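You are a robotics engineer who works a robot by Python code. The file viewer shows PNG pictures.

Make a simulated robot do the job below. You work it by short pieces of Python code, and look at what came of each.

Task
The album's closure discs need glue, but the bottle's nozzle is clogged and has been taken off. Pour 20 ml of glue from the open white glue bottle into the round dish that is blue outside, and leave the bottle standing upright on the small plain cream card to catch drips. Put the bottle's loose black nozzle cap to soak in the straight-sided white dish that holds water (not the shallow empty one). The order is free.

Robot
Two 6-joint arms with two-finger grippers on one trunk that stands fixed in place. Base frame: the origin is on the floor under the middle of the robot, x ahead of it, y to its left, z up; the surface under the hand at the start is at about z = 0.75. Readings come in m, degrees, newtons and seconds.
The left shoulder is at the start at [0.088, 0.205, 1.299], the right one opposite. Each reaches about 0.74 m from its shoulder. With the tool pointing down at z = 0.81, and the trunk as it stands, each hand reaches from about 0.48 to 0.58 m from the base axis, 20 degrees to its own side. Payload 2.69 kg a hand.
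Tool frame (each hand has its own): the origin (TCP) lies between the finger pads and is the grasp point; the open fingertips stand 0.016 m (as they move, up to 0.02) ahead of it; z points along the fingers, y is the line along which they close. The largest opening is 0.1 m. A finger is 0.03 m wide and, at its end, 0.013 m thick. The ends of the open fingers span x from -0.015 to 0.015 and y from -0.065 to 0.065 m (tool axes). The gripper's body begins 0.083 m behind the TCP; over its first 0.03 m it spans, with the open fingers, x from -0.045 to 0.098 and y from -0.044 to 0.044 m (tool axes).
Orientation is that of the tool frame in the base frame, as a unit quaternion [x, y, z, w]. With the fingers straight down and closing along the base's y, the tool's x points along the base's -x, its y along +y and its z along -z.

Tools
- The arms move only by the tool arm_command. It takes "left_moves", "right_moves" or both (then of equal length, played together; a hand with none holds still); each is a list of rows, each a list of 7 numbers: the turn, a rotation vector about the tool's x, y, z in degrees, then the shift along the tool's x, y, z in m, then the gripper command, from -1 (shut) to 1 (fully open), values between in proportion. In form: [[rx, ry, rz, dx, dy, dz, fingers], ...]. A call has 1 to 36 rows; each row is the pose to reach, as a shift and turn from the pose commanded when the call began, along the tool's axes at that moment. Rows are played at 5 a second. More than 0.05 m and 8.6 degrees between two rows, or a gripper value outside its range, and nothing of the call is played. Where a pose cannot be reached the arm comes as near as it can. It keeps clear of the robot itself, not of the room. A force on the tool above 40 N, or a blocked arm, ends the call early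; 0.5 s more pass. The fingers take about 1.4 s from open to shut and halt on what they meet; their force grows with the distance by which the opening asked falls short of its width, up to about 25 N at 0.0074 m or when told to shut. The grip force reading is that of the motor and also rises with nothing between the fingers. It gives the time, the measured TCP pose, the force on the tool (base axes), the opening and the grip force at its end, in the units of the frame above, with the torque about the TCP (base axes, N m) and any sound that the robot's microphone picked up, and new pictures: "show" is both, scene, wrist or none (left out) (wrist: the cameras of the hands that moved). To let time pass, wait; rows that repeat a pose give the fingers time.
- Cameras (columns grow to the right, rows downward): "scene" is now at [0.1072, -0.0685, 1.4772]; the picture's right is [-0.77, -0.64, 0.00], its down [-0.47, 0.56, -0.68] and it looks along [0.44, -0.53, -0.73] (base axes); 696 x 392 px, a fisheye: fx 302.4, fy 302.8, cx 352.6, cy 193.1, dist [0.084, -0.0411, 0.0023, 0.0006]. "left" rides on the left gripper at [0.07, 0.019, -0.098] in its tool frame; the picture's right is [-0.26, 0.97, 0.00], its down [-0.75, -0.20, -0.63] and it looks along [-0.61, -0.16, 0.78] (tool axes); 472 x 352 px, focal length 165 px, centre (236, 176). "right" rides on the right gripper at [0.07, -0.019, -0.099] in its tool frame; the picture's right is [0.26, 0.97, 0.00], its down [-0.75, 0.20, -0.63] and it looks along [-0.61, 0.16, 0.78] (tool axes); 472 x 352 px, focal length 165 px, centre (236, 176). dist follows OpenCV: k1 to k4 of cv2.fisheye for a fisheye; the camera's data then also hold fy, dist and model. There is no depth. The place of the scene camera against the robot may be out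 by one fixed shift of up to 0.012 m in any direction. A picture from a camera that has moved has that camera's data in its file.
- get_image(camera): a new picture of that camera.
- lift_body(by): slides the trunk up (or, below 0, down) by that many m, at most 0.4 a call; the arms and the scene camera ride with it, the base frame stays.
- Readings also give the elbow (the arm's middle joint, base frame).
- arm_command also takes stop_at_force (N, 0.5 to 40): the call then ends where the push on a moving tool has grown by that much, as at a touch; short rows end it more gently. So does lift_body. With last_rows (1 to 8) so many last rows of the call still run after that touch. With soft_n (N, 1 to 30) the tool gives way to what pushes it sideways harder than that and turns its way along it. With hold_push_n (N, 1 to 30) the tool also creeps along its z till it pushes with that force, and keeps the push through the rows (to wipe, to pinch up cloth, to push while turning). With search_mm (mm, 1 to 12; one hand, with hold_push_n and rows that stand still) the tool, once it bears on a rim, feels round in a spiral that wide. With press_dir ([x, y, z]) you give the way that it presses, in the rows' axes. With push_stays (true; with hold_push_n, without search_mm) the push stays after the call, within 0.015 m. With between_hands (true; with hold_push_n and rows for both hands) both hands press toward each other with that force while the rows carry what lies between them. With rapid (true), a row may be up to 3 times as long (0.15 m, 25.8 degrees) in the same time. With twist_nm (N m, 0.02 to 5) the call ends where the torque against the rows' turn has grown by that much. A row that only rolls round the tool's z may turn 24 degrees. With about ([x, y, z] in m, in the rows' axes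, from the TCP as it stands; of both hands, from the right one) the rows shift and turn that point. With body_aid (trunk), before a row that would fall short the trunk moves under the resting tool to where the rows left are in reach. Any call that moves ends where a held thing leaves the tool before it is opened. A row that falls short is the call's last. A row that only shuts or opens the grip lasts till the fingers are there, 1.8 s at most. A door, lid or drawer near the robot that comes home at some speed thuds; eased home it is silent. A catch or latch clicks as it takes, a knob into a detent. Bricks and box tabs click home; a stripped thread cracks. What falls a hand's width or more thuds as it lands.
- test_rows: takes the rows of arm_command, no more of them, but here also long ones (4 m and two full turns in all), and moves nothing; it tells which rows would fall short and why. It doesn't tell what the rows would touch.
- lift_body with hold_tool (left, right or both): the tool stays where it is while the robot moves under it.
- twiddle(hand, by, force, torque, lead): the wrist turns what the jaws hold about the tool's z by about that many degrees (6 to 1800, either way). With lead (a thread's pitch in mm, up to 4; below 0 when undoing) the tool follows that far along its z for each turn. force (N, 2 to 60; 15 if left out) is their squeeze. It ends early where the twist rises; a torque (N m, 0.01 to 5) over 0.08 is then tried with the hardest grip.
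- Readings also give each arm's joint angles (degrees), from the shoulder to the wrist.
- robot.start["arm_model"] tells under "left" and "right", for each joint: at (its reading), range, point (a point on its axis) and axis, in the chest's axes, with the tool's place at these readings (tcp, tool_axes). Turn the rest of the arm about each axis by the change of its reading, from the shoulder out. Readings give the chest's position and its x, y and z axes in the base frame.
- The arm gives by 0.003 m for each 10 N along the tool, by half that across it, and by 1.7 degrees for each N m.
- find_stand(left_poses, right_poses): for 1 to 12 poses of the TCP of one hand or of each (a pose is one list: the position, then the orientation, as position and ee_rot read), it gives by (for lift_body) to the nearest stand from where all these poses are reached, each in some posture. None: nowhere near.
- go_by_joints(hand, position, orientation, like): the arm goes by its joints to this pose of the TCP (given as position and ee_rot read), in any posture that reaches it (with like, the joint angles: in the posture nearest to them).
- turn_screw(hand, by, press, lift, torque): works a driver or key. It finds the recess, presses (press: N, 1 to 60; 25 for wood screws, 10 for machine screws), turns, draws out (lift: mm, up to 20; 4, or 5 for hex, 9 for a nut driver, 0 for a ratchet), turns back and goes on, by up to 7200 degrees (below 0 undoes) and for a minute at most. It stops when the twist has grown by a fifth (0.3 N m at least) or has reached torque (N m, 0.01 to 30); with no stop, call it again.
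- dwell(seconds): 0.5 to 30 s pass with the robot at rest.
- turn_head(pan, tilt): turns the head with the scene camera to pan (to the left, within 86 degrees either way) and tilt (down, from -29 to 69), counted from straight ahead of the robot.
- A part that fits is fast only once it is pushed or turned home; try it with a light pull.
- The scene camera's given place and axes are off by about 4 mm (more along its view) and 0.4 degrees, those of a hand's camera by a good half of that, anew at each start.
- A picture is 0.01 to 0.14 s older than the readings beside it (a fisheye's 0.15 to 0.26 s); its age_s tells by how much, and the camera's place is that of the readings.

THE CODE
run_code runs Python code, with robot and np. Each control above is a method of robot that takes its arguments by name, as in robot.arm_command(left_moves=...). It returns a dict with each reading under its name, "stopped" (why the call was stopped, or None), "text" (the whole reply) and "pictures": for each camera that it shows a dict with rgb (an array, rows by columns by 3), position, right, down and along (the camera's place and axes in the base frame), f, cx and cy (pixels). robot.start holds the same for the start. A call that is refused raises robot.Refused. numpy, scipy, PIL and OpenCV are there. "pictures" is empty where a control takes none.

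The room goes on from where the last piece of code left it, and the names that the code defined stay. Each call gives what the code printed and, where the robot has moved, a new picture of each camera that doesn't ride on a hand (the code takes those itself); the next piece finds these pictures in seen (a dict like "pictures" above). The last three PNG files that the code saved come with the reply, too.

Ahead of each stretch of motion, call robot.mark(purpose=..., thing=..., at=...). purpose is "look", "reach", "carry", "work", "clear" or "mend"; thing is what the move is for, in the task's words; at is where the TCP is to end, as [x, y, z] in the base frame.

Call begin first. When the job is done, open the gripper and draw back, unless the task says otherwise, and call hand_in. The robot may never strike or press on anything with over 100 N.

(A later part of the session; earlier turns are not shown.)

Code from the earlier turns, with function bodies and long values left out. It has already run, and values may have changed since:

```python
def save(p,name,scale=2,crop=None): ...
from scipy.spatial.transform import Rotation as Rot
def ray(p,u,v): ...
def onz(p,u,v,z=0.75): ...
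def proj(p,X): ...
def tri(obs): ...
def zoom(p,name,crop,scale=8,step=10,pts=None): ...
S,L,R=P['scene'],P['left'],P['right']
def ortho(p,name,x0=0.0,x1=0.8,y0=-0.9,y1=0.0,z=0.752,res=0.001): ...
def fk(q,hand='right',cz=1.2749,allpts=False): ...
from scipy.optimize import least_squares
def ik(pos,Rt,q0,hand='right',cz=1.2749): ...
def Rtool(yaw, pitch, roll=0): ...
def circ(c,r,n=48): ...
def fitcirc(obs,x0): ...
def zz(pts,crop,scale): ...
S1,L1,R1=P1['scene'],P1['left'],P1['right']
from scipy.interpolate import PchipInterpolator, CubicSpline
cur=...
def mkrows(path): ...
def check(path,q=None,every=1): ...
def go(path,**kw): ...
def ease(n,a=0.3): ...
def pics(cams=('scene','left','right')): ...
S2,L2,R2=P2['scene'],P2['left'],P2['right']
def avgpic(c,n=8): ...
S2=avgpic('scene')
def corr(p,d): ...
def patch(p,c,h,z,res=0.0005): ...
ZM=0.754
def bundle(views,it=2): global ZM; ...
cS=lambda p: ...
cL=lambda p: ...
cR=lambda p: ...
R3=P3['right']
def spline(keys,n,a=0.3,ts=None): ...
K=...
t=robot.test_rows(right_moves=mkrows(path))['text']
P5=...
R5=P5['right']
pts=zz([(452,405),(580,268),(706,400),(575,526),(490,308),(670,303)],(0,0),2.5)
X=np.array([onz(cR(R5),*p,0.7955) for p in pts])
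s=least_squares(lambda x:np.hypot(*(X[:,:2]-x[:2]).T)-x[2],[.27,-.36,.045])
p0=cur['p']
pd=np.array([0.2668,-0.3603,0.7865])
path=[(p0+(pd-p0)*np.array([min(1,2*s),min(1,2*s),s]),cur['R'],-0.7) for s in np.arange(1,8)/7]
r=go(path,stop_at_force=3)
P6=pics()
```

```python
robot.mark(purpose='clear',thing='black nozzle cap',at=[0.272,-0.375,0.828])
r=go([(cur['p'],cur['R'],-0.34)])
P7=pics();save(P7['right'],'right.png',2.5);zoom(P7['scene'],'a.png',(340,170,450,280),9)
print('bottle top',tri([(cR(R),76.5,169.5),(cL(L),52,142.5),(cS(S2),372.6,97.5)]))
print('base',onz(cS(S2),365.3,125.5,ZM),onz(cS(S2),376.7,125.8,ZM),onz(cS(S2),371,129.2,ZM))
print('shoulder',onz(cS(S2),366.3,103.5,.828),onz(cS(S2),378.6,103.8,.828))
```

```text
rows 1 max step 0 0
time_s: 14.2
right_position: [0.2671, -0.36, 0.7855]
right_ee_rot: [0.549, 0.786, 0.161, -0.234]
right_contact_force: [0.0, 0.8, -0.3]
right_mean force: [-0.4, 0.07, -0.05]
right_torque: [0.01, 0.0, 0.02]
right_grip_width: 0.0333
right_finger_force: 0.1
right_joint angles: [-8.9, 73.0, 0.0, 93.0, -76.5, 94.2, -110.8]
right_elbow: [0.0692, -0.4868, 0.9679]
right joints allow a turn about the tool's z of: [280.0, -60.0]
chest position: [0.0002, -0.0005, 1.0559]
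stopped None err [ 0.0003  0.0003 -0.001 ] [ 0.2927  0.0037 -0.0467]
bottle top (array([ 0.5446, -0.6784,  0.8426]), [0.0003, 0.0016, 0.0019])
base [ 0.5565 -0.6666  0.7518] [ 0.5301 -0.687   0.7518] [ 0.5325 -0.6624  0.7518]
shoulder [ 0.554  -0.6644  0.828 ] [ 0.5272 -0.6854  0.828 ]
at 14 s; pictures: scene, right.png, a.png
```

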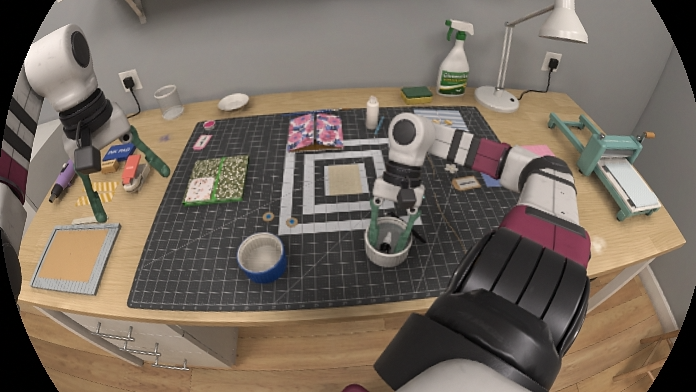

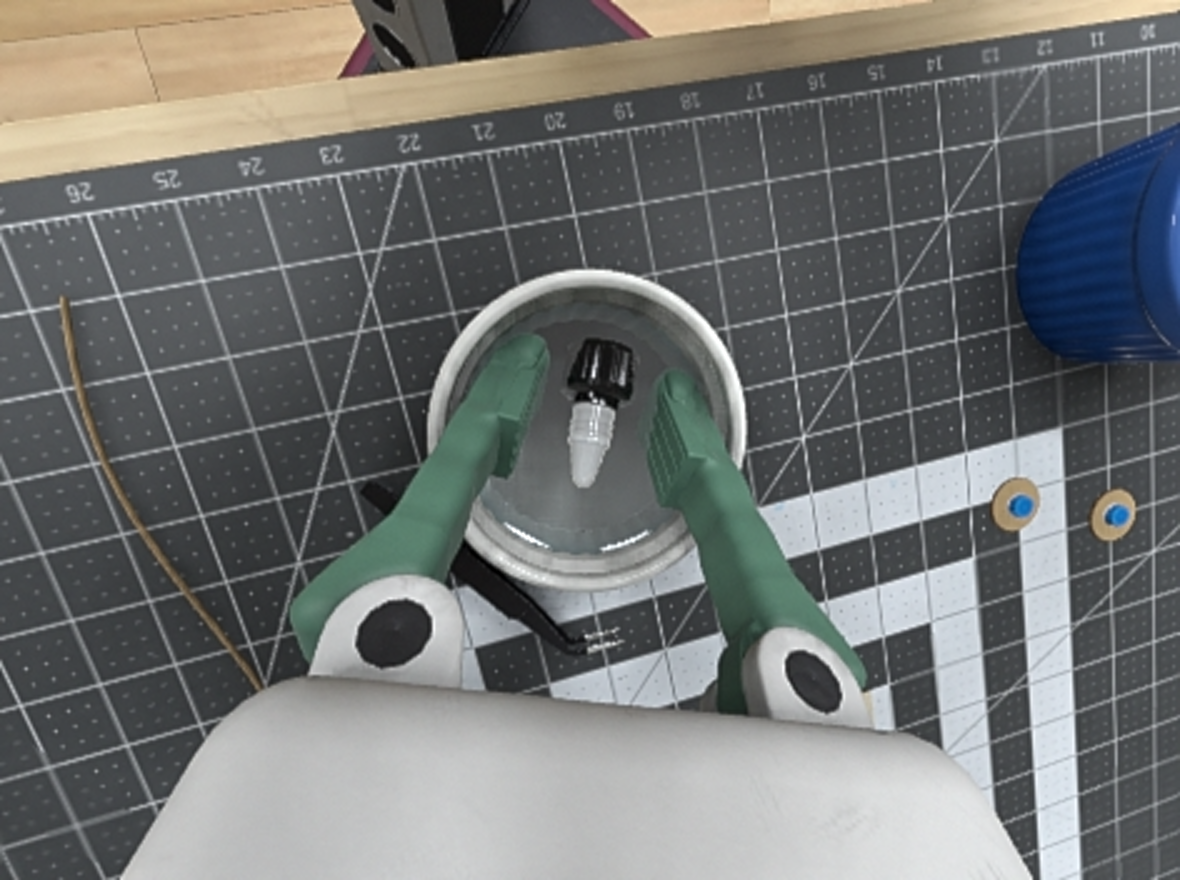

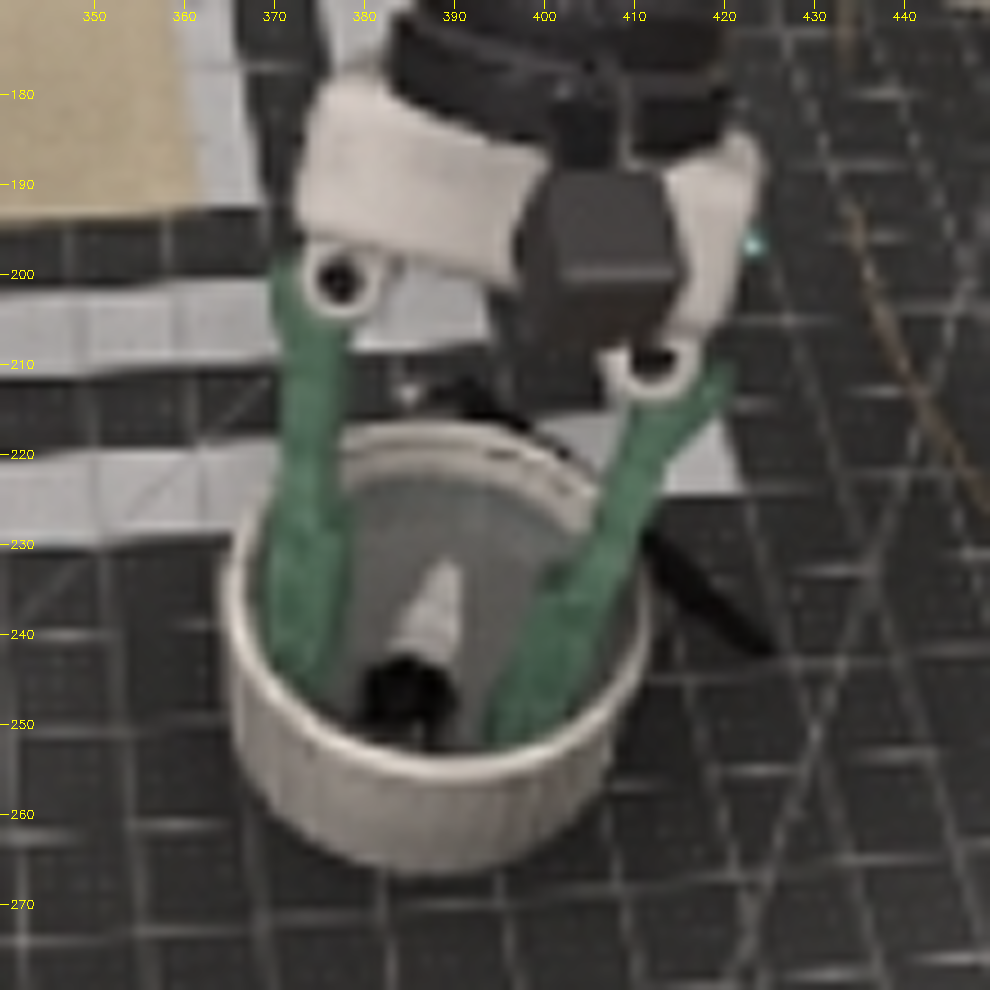

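```python
B=np.array([0.5435,-0.677]);YG=-38;PG=28
a=np.array([np.cos(np.radians(YG)),np.sin(np.radians(YG))])
pre=np.r_[B-0.07*a,0.808]
K=spline([[*cur['p'],110,57],[.2705,-.370,.822,110,57],[.30,-.385,.835,92,56],[.40,-.47,.835,33,46],[.465,-.585,.823,-22,33],[*pre,YG,PG]],26,a=.15,ts=[0,.13,.25,.56,.87,1])
G=np.interp(np.arange(26),[0,6,14],[-.34,-.34,.5])
path=[(k[:3],Rtool(k[3],k[4]),g) for k,g in zip(K,G)]
q=check(path)
check([(np.r_[B,.789],Rtool(YG,PG),0),(np.r_[B-.01*a,.82],Rtool(YG,PG),0)],q)
t=robot.test_rows(right_moves=mkrows(path)+mkrows([(np.r_[B,.789],Rtool(YG,PG),0),(np.r_[B-.01*a,.82],Rtool(YG,PG),0)]))['text'];print(t)
```

```text
0 [ 0.267 -0.361  0.789] [  -9.   73.    0.   93.  -76.   94. -111.] 0.0 elb/wr [ 0.069 -0.489  0.972  0.305 -0.465  0.961]
1 [ 0.267 -0.362  0.795] [  -9.   75.    0.   93.  -75.   94. -111.] 0.0 elb/wr [ 0.069 -0.491  0.978  0.305 -0.466  0.967]
2 [ 0.267 -0.363  0.804] [ -10.   77.    0.   94.  -73.   93. -111.] 0.0 elb/wr [ 0.07  -0.493  0.988  0.306 -0.468  0.976]
3 [ 0.269 -0.367  0.815] [ -10.   79.    0.   94.  -70.   93. -111.] 0.0 elb/wr [ 0.071 -0.496  0.999  0.307 -0.472  0.987]
4 [ 0.271 -0.371  0.823] [ -10.   81.    0.   93.  -69.   93. -112.] 0.0 elb/wr [ 0.073 -0.497  1.007  0.309 -0.476  0.995]
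5 [ 0.28  -0.376  0.83 ] [ -11.   83.    0.   92.  -65.   90. -109.] 0.0 elb/wr [ 0.072 -0.499  1.017  0.309 -0.484  1.001]
6 [ 0.294 -0.382  0.834] [ -13.   85.    0.   90.  -61.   85. -105.] 0.0 elb/wr [ 0.068 -0.5    1.027  0.305 -0.495  1.005]
7 [ 0.307 -0.389  0.835] [ -14.   86.    0.   89.  -59.   81. -101.] 0.0 elb/wr [ 0.066 -0.5    1.031  0.303 -0.505  1.004]
8 [ 0.321 -0.399  0.835] [-15.  86.   0.  87. -56.  77. -97.] 0.0 elb/wr [ 0.064 -0.5    1.031  0.3   -0.515  1.002]
9 [ 0.336 -0.41   0.835] [-16.  85.   0.  85. -54.  73. -93.] 0.0 elb/wr [ 0.062 -0.5    1.03   0.297 -0.526  0.999]
10 [ 0.352 -0.423  0.835] [-17.  85.   0.  83. -52.  68. -89.] 0.0 elb/wr [ 0.06  -0.5    1.029  0.293 -0.535  0.996]
11 [ 0.368 -0.437  0.835] [-18.  85.   0.  82. -50.  62. -84.] 0.0 elb/wr [ 0.057 -0.5    1.028  0.289 -0.542  0.992]
12 [ 0.383 -0.451  0.835] [-19.  85.   0.  81. -48.  56. -80.] 0.0 elb/wr [ 0.054 -0.499  1.026  0.285 -0.546  0.988]
13 [ 0.396 -0.465  0.835] [-20.  84.   0.  82. -47.  49. -75.] 0.0 elb/wr [ 0.051 -0.499  1.026  0.282 -0.548  0.984]
14 [ 0.408 -0.48   0.835] [-21.  84.   0.  82. -47.  42. -69.] 0.0 elb/wr [ 0.049 -0.499  1.025  0.278 -0.547  0.979]
15 [ 0.418 -0.496  0.834] [-22.  84.   0.  83. -49.  35. -62.] 0.0 elb/wr [ 0.047 -0.498  1.023  0.276 -0.544  0.974]
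16 [ 0.428 -0.512  0.833] [-21.  83.   0.  83. -54.  29. -53.] 0.0 elb/wr [ 0.047 -0.498  1.018  0.276 -0.54   0.968]
17 [ 0.437 -0.53   0.831] [-19.  81.   0.  82. -63.  24. -40.] 0.0 elb/wr [ 0.049 -0.497  1.012  0.278 -0.535  0.96 ]
18 [ 0.446 -0.547  0.829] [-16.  81.   0.  81. -78.  22. -22.] 0.0 elb/wr [ 0.055 -0.497  1.007  0.284 -0.529  0.953]
19 [ 0.455 -0.565  0.826] [-13.  80.   0.  80. -96.  21.  -1.] 0.0 elb/wr [ 0.064 -0.496  1.003  0.292 -0.524  0.944]
20 [ 0.463 -0.582  0.823] [  -8.   79.    0.   79. -115.   24.   18.] 0.0 elb/wr [ 0.075 -0.495  0.996  0.303 -0.521  0.936]
21 [ 0.472 -0.599  0.82 ] [  -4.   76.    0.   78. -129.   28.   31.] 0.0 elb/wr [ 0.086 -0.492  0.985  0.316 -0.519  0.927]
22 [ 0.479 -0.614  0.815] [  -0.   73.    0.   76. -139.   32.   38.] 0.0 elb/wr [ 0.098 -0.488  0.972  0.329 -0.52   0.918]
23 [ 0.484 -0.625  0.811] [   3.   71.    0.   74. -145.   33.   42.] 0.0 elb/wr [ 0.107 -0.484  0.963  0.338 -0.521  0.91 ]
24 [ 0.487 -0.632  0.809] [   4.   70.    0.   73. -148.   34.   43.] 0.0 elb/wr [ 0.113 -0.481  0.958  0.344 -0.522  0.906]
25 [ 0.488 -0.634  0.808] [   5.   69.    0.   72. -149.   34.   44.] 0.0 elb/wr [ 0.115 -0.48   0.956  0.346 -0.522  0.904]
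0 [ 0.544 -0.677  0.789] [  27.   57.    0.   30. -121.   18.   -7.] 0.0 elb/wr [ 0.203 -0.443  0.937  0.401 -0.566  0.885]
1 [ 0.536 -0.671  0.82 ] [  22.   63.    0.   45. -133.   27.   12.] 0.0 elb/wr [ 0.178 -0.461  0.95   0.393 -0.559  0.916]
rows 26 max step 0.0208 9.17
rows 2 max step 0.4206 149.05
every row is in reach
at 17 s; pictures: scene
```

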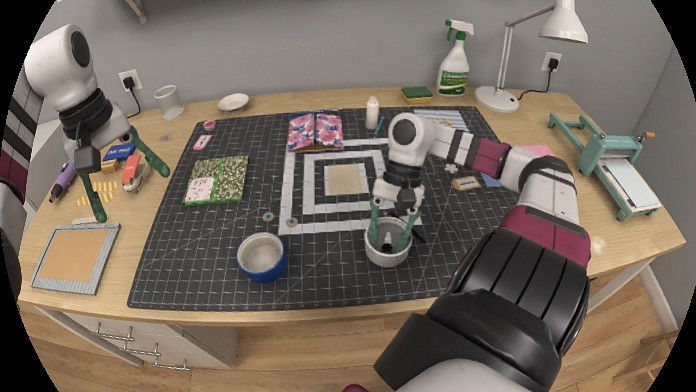

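```python
p0=cur['p'];pu=np.array([.272,-.372,.825])
r=go([(p0+(pu-p0)*np.array([s*s,s*s,s]),cur['R'],-.34) for s in ease(4,.3)])
K=spline([[*cur['p'],110,57],[.305,-.387,.835,92,55],[.41,-.465,.835,33,46],[.468,-.585,.823,-22,34],[*pre,YG,PG]],22,a=.12,ts=[0,.13,.52,.89,1])
G=np.interp(np.arange(22),[0,2,10],[-.34,-.34,.5])
path=[(k[:3],Rtool(k[3],k[4]),g) for k,g in zip(K,G)]
robot.mark(purpose='reach',thing='white glue bottle',at=[0.5435,-0.677,0.789])
r=go(path)
P8={c:avgpic(c,6) for c in ('scene','left','right')};save(P8['right'],'right.png',2.5);save(P8['scene'],'scene.png',2.5)
```

```text
rows 4 max step 0.0148 0
time_s: 17.9
right_position: [0.2724, -0.3723, 0.8239]
right_ee_rot: [0.549, 0.787, 0.16, -0.232]
right_contact_force: [-0.4, -0.1, 0.4]
right_torque: [0.0, 0.03, -0.02]
right_grip_width: 0.0333
right_finger_force: 0.0
right_joint angles: [-8.7, 80.6, 0.0, 92.3, -69.0, 94.2, -111.5]
right_elbow: [0.079, -0.5007, 1.0044]
right joints allow a turn about the tool's z of: [280.0, -60.0]
chest position: [0.0002, -0.0005, 1.0559]
stopped None err [ 0.0004 -0.0003 -0.0011] [ 0.2753 -0.266  -0.1204]
rows 22 max step 0.0239 8.05
time_s: 22.7
right_position: [0.489, -0.6329, 0.8084]
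right_ee_rot: [0.81, -0.28, 0.487, 0.168]
right_contact_force: [1.4, -0.1, -0.9]
right_torque: [-0.01, -0.02, -0.02]
right_grip_width: 0.0753
right_finger_force: 0.0
right_joint angles: [4.8, 69.2, 0.0, 72.7, -149.2, 34.5, 44.3]
right_elbow: [0.1133, -0.4803, 0.9531]
right joints allow a turn about the tool's z of: [120.0, -210.0]
chest position: [0.0003, -0.0005, 1.0559]
stopped None err [0.0007 0.001  0.0004] [-0.0901  0.0204  0.0842]
at 23 s; pictures: scene, right.png, scene.png
```

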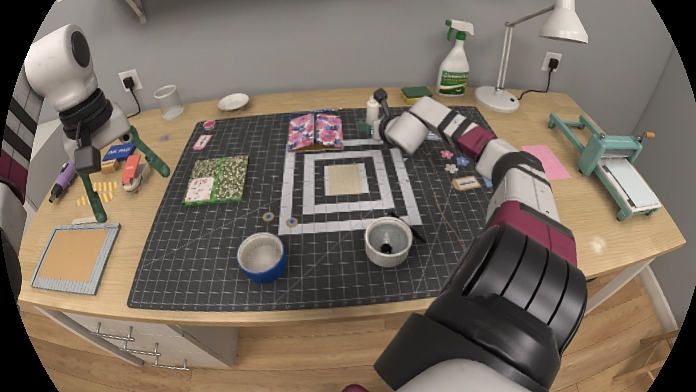

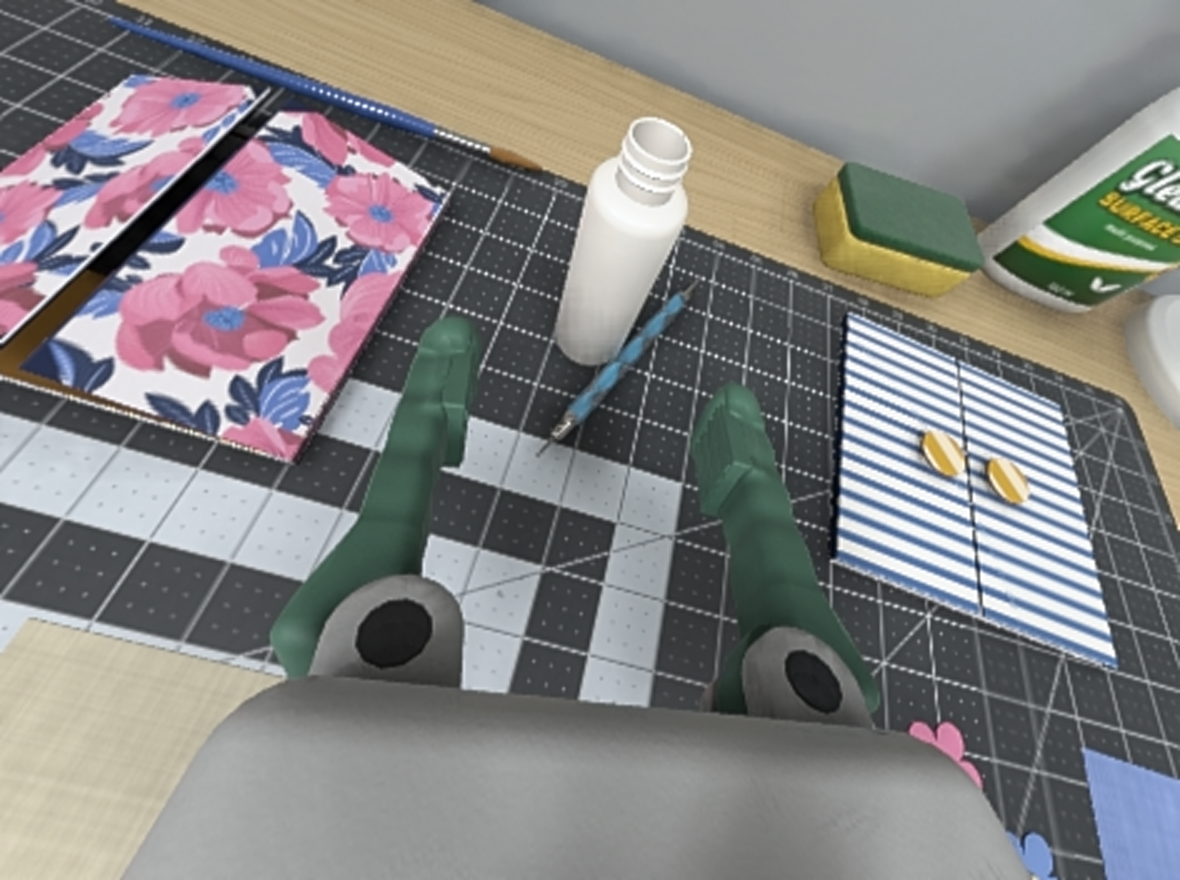

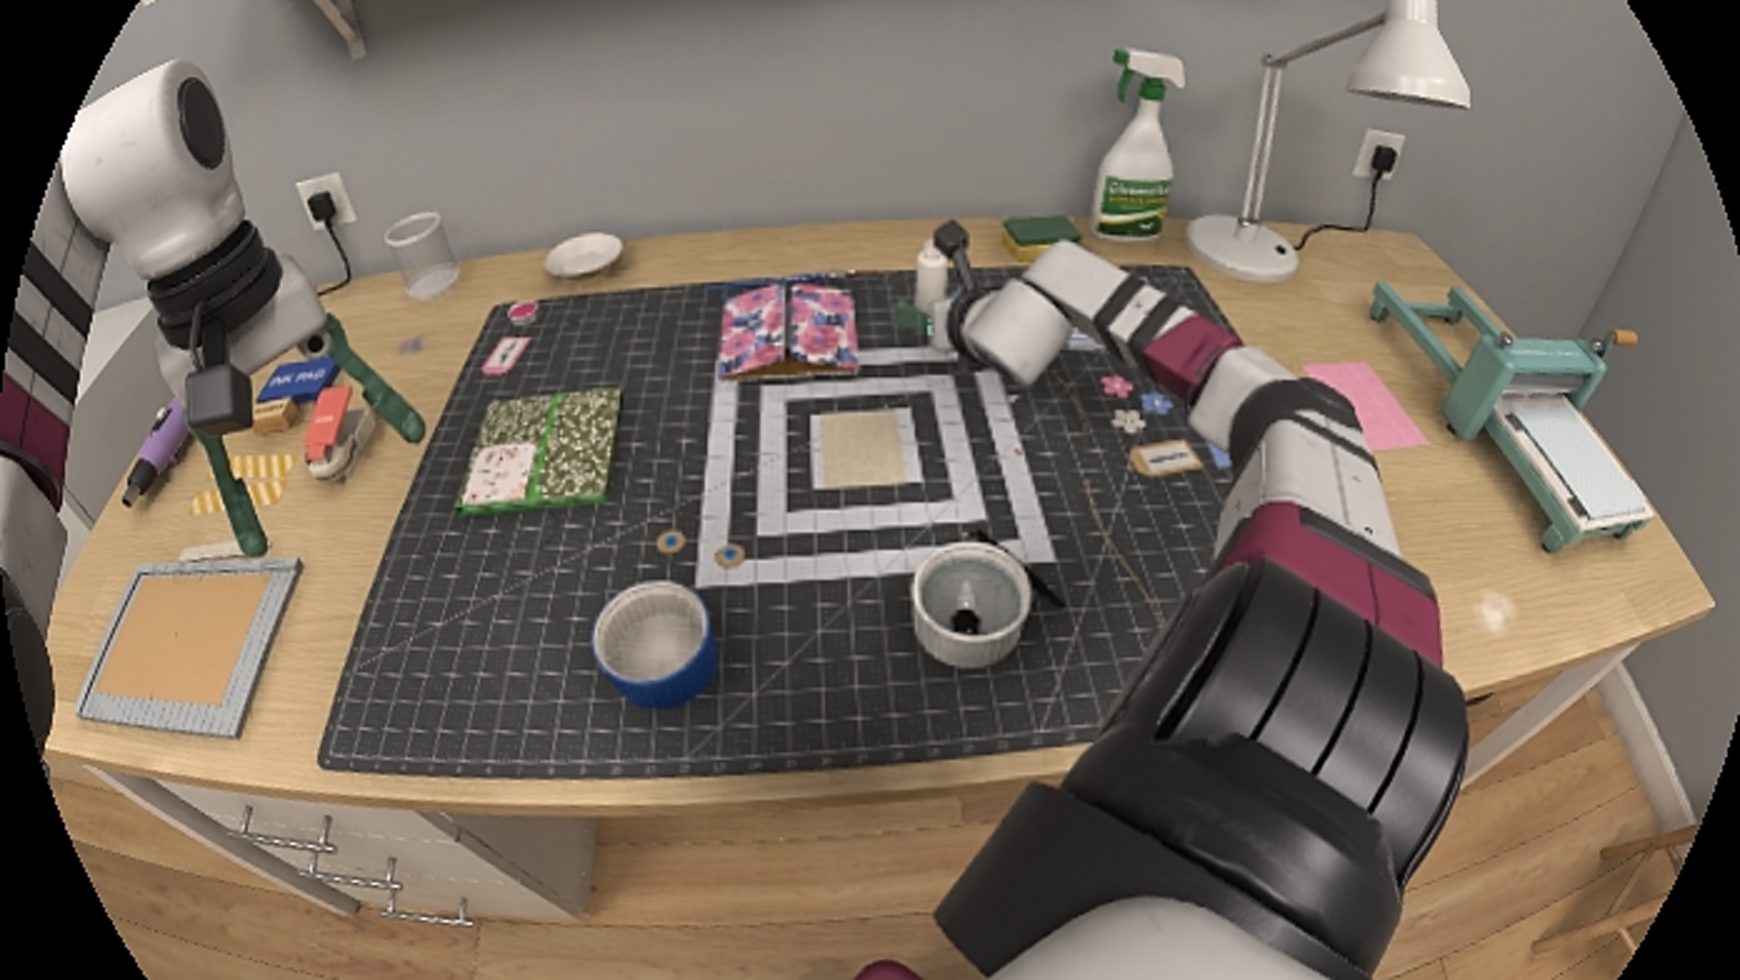

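```python
R8=P8['right'];S8=P8['scene'];L8=P8['left']
views=[('scene',S),('scene',S8),('left',L),('left',L8),('right',R),('right',R1),('right',R2),('right',R5),('right',P6['right']),('right',R8),('right',R3)]
bundle(views,2)
zoom(R8,'a.png',(205,35,295,155),10)
```

```text
919 0.6466108810549015 0.7544648280099693 {'scene': array([ 0.0003, -0.0118,  0.0033, -0.0113,  0.0009, -0.001 ]), 'left': array([-0.0055, -0.0011, -0.0034, -0.0041,  0.0098, -0.0033]), 'right': array([-0.0006,  0.0005, -0.0047, -0.0032,  0.    ,  0.001 ])}
880 0.6802286078799041 0.7543654950065607 {'scene': array([ 0.0001, -0.0119,  0.0032, -0.0113,  0.0013, -0.0003]), 'left': array([-0.0053, -0.0008, -0.0033, -0.0044,  0.0089, -0.0024]), 'right': array([-0.0006,  0.0005, -0.0048, -0.0032, -0.0001,  0.0015])}
at 23 s; pictures: a.png
```

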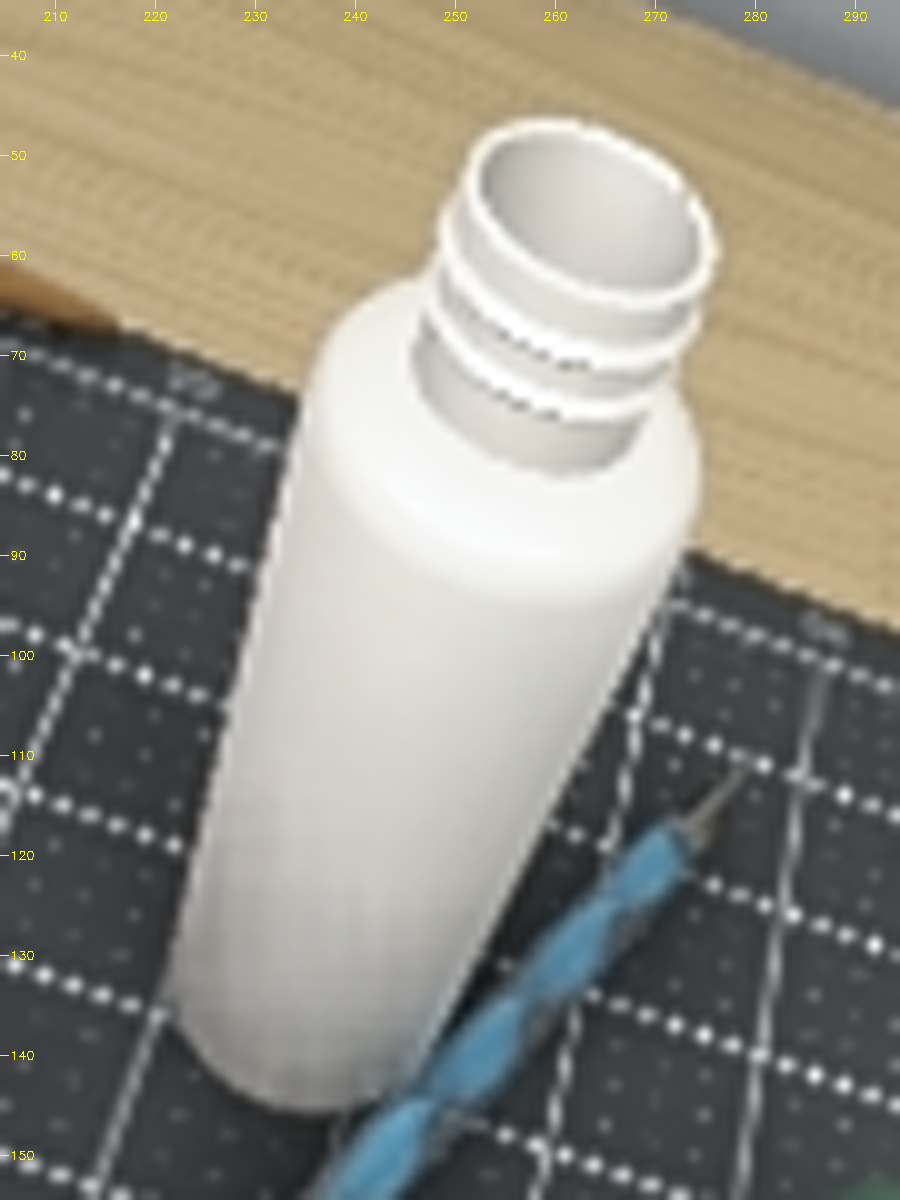

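```python
c8=cR(R8);Z=lambda pts:zz(pts,(205,35),10)
side=Z([(290,450),(258,590),(205,820),(174,970),(665,595),(600,730),(520,880),(450,1015)])
base=Z([(185,1040),(215,1075),(260,1102),(310,1112),(350,1108)])
mouth=Z([(462,180),(490,132),(560,118),(640,147),(700,200),(718,255),(690,298),(630,308),(560,288),(490,237)])
inner=Z([(481,180),(505,142),(560,133),(630,158),(685,205),(700,250),(680,282),(630,290),(565,272),(505,226)])
neckb=Z([(411,355),(435,410),(490,455),(560,478),(615,465)])
sh=Z([(335,470),(400,545),(480,590),(560,603),(630,585)])
def dline(p,u,v,c):
    o,d=ray(p,u,v);n=np.array([-d[1],d[0]]);return abs((c-o[:2])@n)/np.linalg.norm(n)
def f(x):
    c=x[:2];e=[dline(c8,*p,c)-x[2] for p in side]
    for pts,z,rr in ((base,ZM+.001,x[2]-.0004),(mouth,x[3],x[4]),(inner,x[3],x[5]),(neckb,x[6],x[7]),(sh,x[8],x[2]-.0002)):
        e+=[np.linalg.norm(onz(c8,*p,z)[:2]-c)-rr for p in pts]
    return np.array(e)
s=least_squares(f,[.543,-.677,.016,.843,.01,.008,.83,.01,.82],x_scale=.001);print(s.x,np.std(s.fun),s.x[[3,6,8]]-ZM)
print(tri([(c8,*Z([(590,212)])[0]),(cR(R),76.5,169.5),(cL(L),52,142.5)]))
```

```text
[ 0.5425 -0.6786  0.0168  0.8494  0.0097  0.0081  0.8361  0.0096  0.8309] 0.00023146458271118558 [0.095  0.0818 0.0765]
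(array([ 0.5433, -0.6773,  0.8462]), [0.0032, 0.001, 0.0022])
at 23 s; pictures: none, as the robot has not moved
```

```python
B=np.array([0.5427,-0.6782]);pg=np.r_[B,0.790];p0=cur['p']
path=[(p0+(pg-p0)*s,Rtool(YG,PG),g) for s,g in zip(ease(6,.4),[.5,.4,.3,.2,.15,.15])]
r=go(path)
P9=pics();save(P9['right'],'right.png',2.5)
```

```text
rows 6 max step 0.0194 0
time_s: 24.3
right_position: [0.5436, -0.6772, 0.7903]
right_ee_rot: [0.811, -0.28, 0.486, 0.165]
right_contact_force: [-0.3, 0.5, 1.0]
right_torque: [0.02, 0.01, -0.05]
right_grip_width: 0.0576
right_finger_force: 0.1
right_joint angles: [27.1, 57.5, 0.0, 30.2, -120.1, 18.2, -8.5]
right_elbow: [0.2014, -0.4424, 0.9397]
right joints allow a turn about the tool's z of: [180.0, -160.0]
chest position: [0.0002, -0.0005, 1.0559]
stopped None err [0.0009 0.001  0.0003] [ 0.1758 -0.2242  0.2005]
at 24 s; pictures: scene, right.png
```

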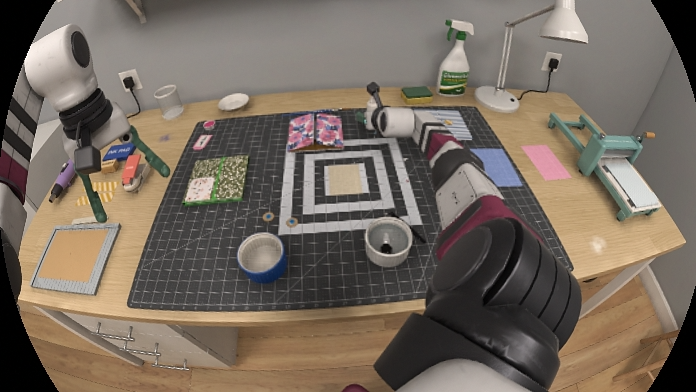

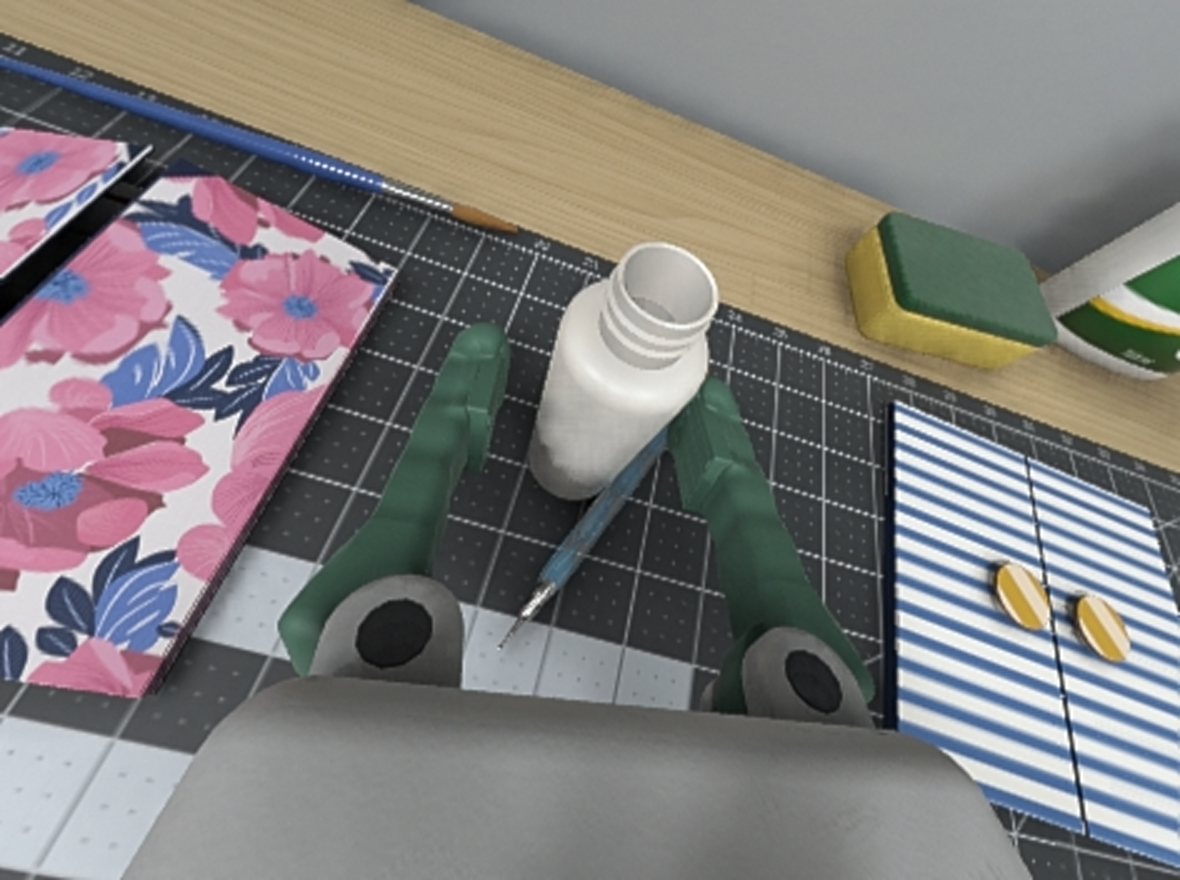

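```python
r=go([(cur['p'],cur['R'],-0.44)])
rg=r
P10={c:avgpic(c,6) for c in ('right',)};R10=P10['right']
zoom(R10,'a.png',(190,85,305,210),9);zoom(P9['right'],'b.png',(190,85,305,210),9)
zoom(R5,'c.png',(370,35,472,150),10)
```

```text
rows 1 max step 0 0
time_s: 25.5
right_position: [0.5424, -0.6779, 0.7904]
right_ee_rot: [0.81, -0.279, 0.488, 0.167]
right_contact_force: [0.2, -0.1, -0.3]
right_mean force: [-0.2, 0.07, -0.25]
right_torque: [0.0, 0.0, -0.03]
right_grip_width: 0.0298
right_finger_force: 4.5
right_joint angles: [26.7, 57.6, 0.0, 30.6, -120.8, 17.9, -7.7]
right_elbow: [0.2011, -0.4457, 0.9404]
right joints allow a turn about the tool's z of: [180.0, -160.0]
chest position: [0.0003, -0.0005, 1.0559]
stopped None err [-0.0003  0.0003  0.0004] [0.0906 0.1005 0.0664]
at 26 s; pictures: scene, a.png, b.png, c.png
```

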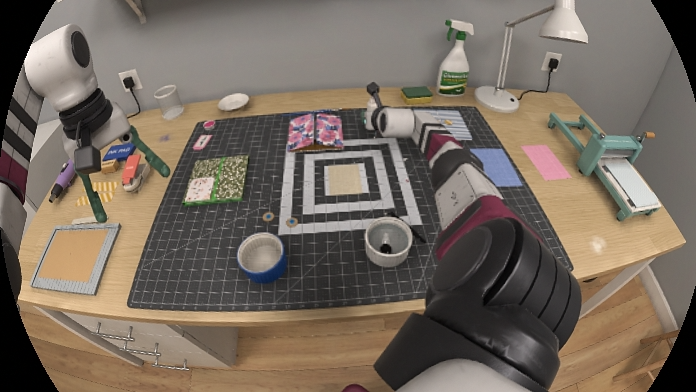

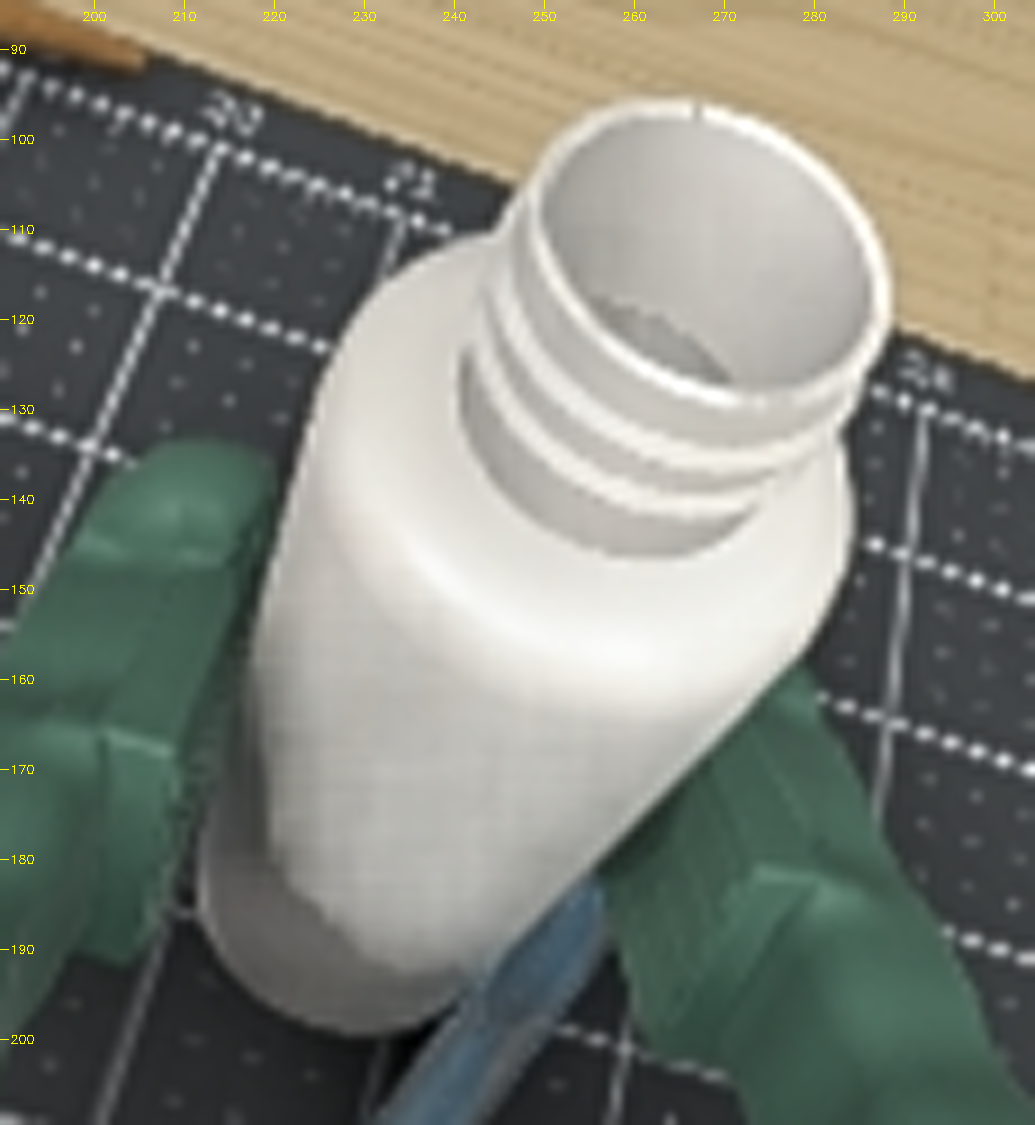

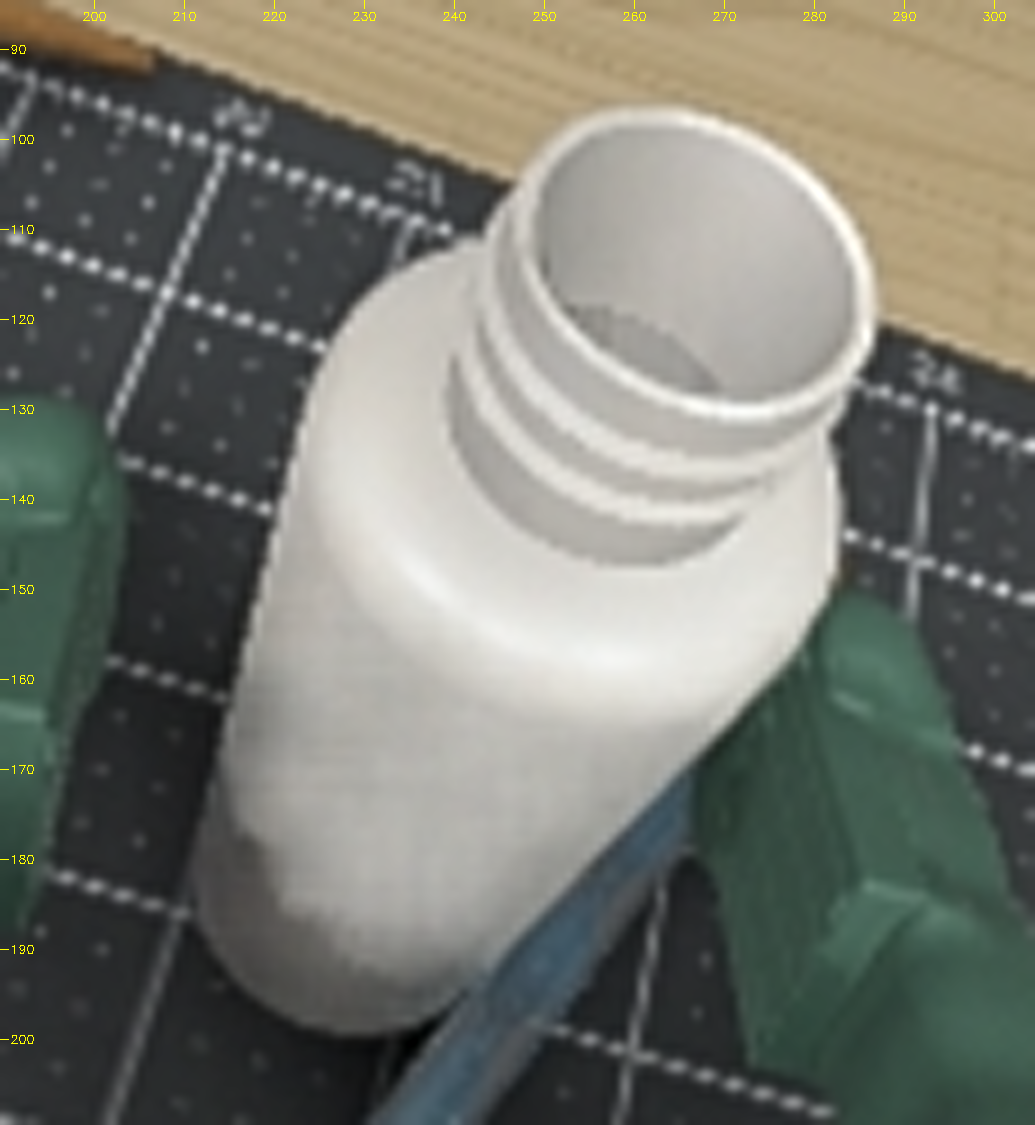

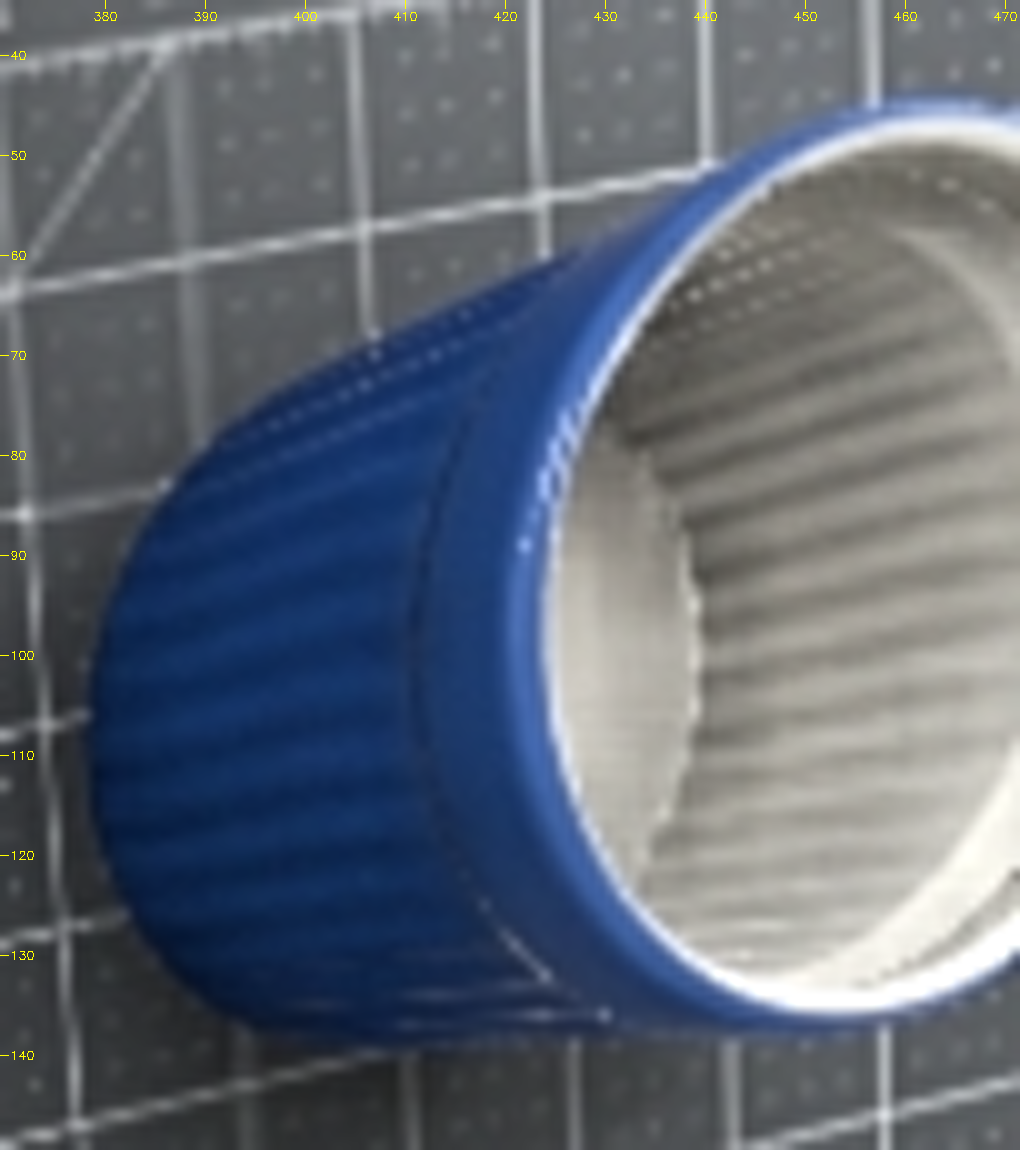

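```python
c9=cR(P9['right']);Z9=lambda pts:zz(pts,(190,85),9)
side9=Z9([(298,420),(272,520),(240,660),(208,800),(770,690),(690,770),(600,862),(520,945)])
base9=Z9([(192,900),(212,960),(262,1012),(330,1036),(400,1032)])
mouth9=Z9([(515,220),(545,145),(600,113),(670,108),(760,135),(840,205),(877,300),(850,380),(770,418),(680,410),(590,362),(535,295)])
inner9=Z9([(535,220),(560,158),(610,130),(670,126),(750,152),(822,215),(857,300),(833,365),(765,402),(685,393),(602,350),(552,287)])
neckb9=Z9([(447,390),(465,460),(520,525),(590,560),(660,567),(720,545)])
sh9=Z9([(325,520),(395,630),(480,690),(580,722),(670,715)])
def f(x):
    c=x[:2];e=[]
    for cam,(sd,ba,mo,inn,nb,shh) in ((c8,(side,base,mouth,inner,neckb,sh)),(c9,(side9,base9,mouth9,inner9,neckb9,sh9))):
        e+=[dline(cam,*p,c)-x[2] for p in sd]
        for pts,z,rr in ((ba,x[9],x[2]-.0004),(mo,x[3],x[4]),(inn,x[3],x[5]),(nb,x[6],x[7]),(shh,x[8],x[2]-.0002)):
            e+=[np.linalg.norm(onz(cam,*p,z)[:2]-c)-rr for p in pts]
    return np.array(e)
s=least_squares(f,[.543,-.677,.016,.843,.01,.008,.83,.01,.82,.755],x_scale=.001);print(s.x,np.std(s.fun),s.x[[3,6,8]]-s.x[9])
BF=s.x
zoom(L8,'a.png',(95,0,190,95),11);zoom(S8,'b.png',(228,222,298,292),15)
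```

```text
[ 0.5413 -0.6774  0.0166  0.8503  0.0094  0.0081  0.8371  0.0093  0.8322  0.7575] 0.00023282711243894518 [0.0928 0.0796 0.0748]
at 26 s; pictures: a.png, b.png
```

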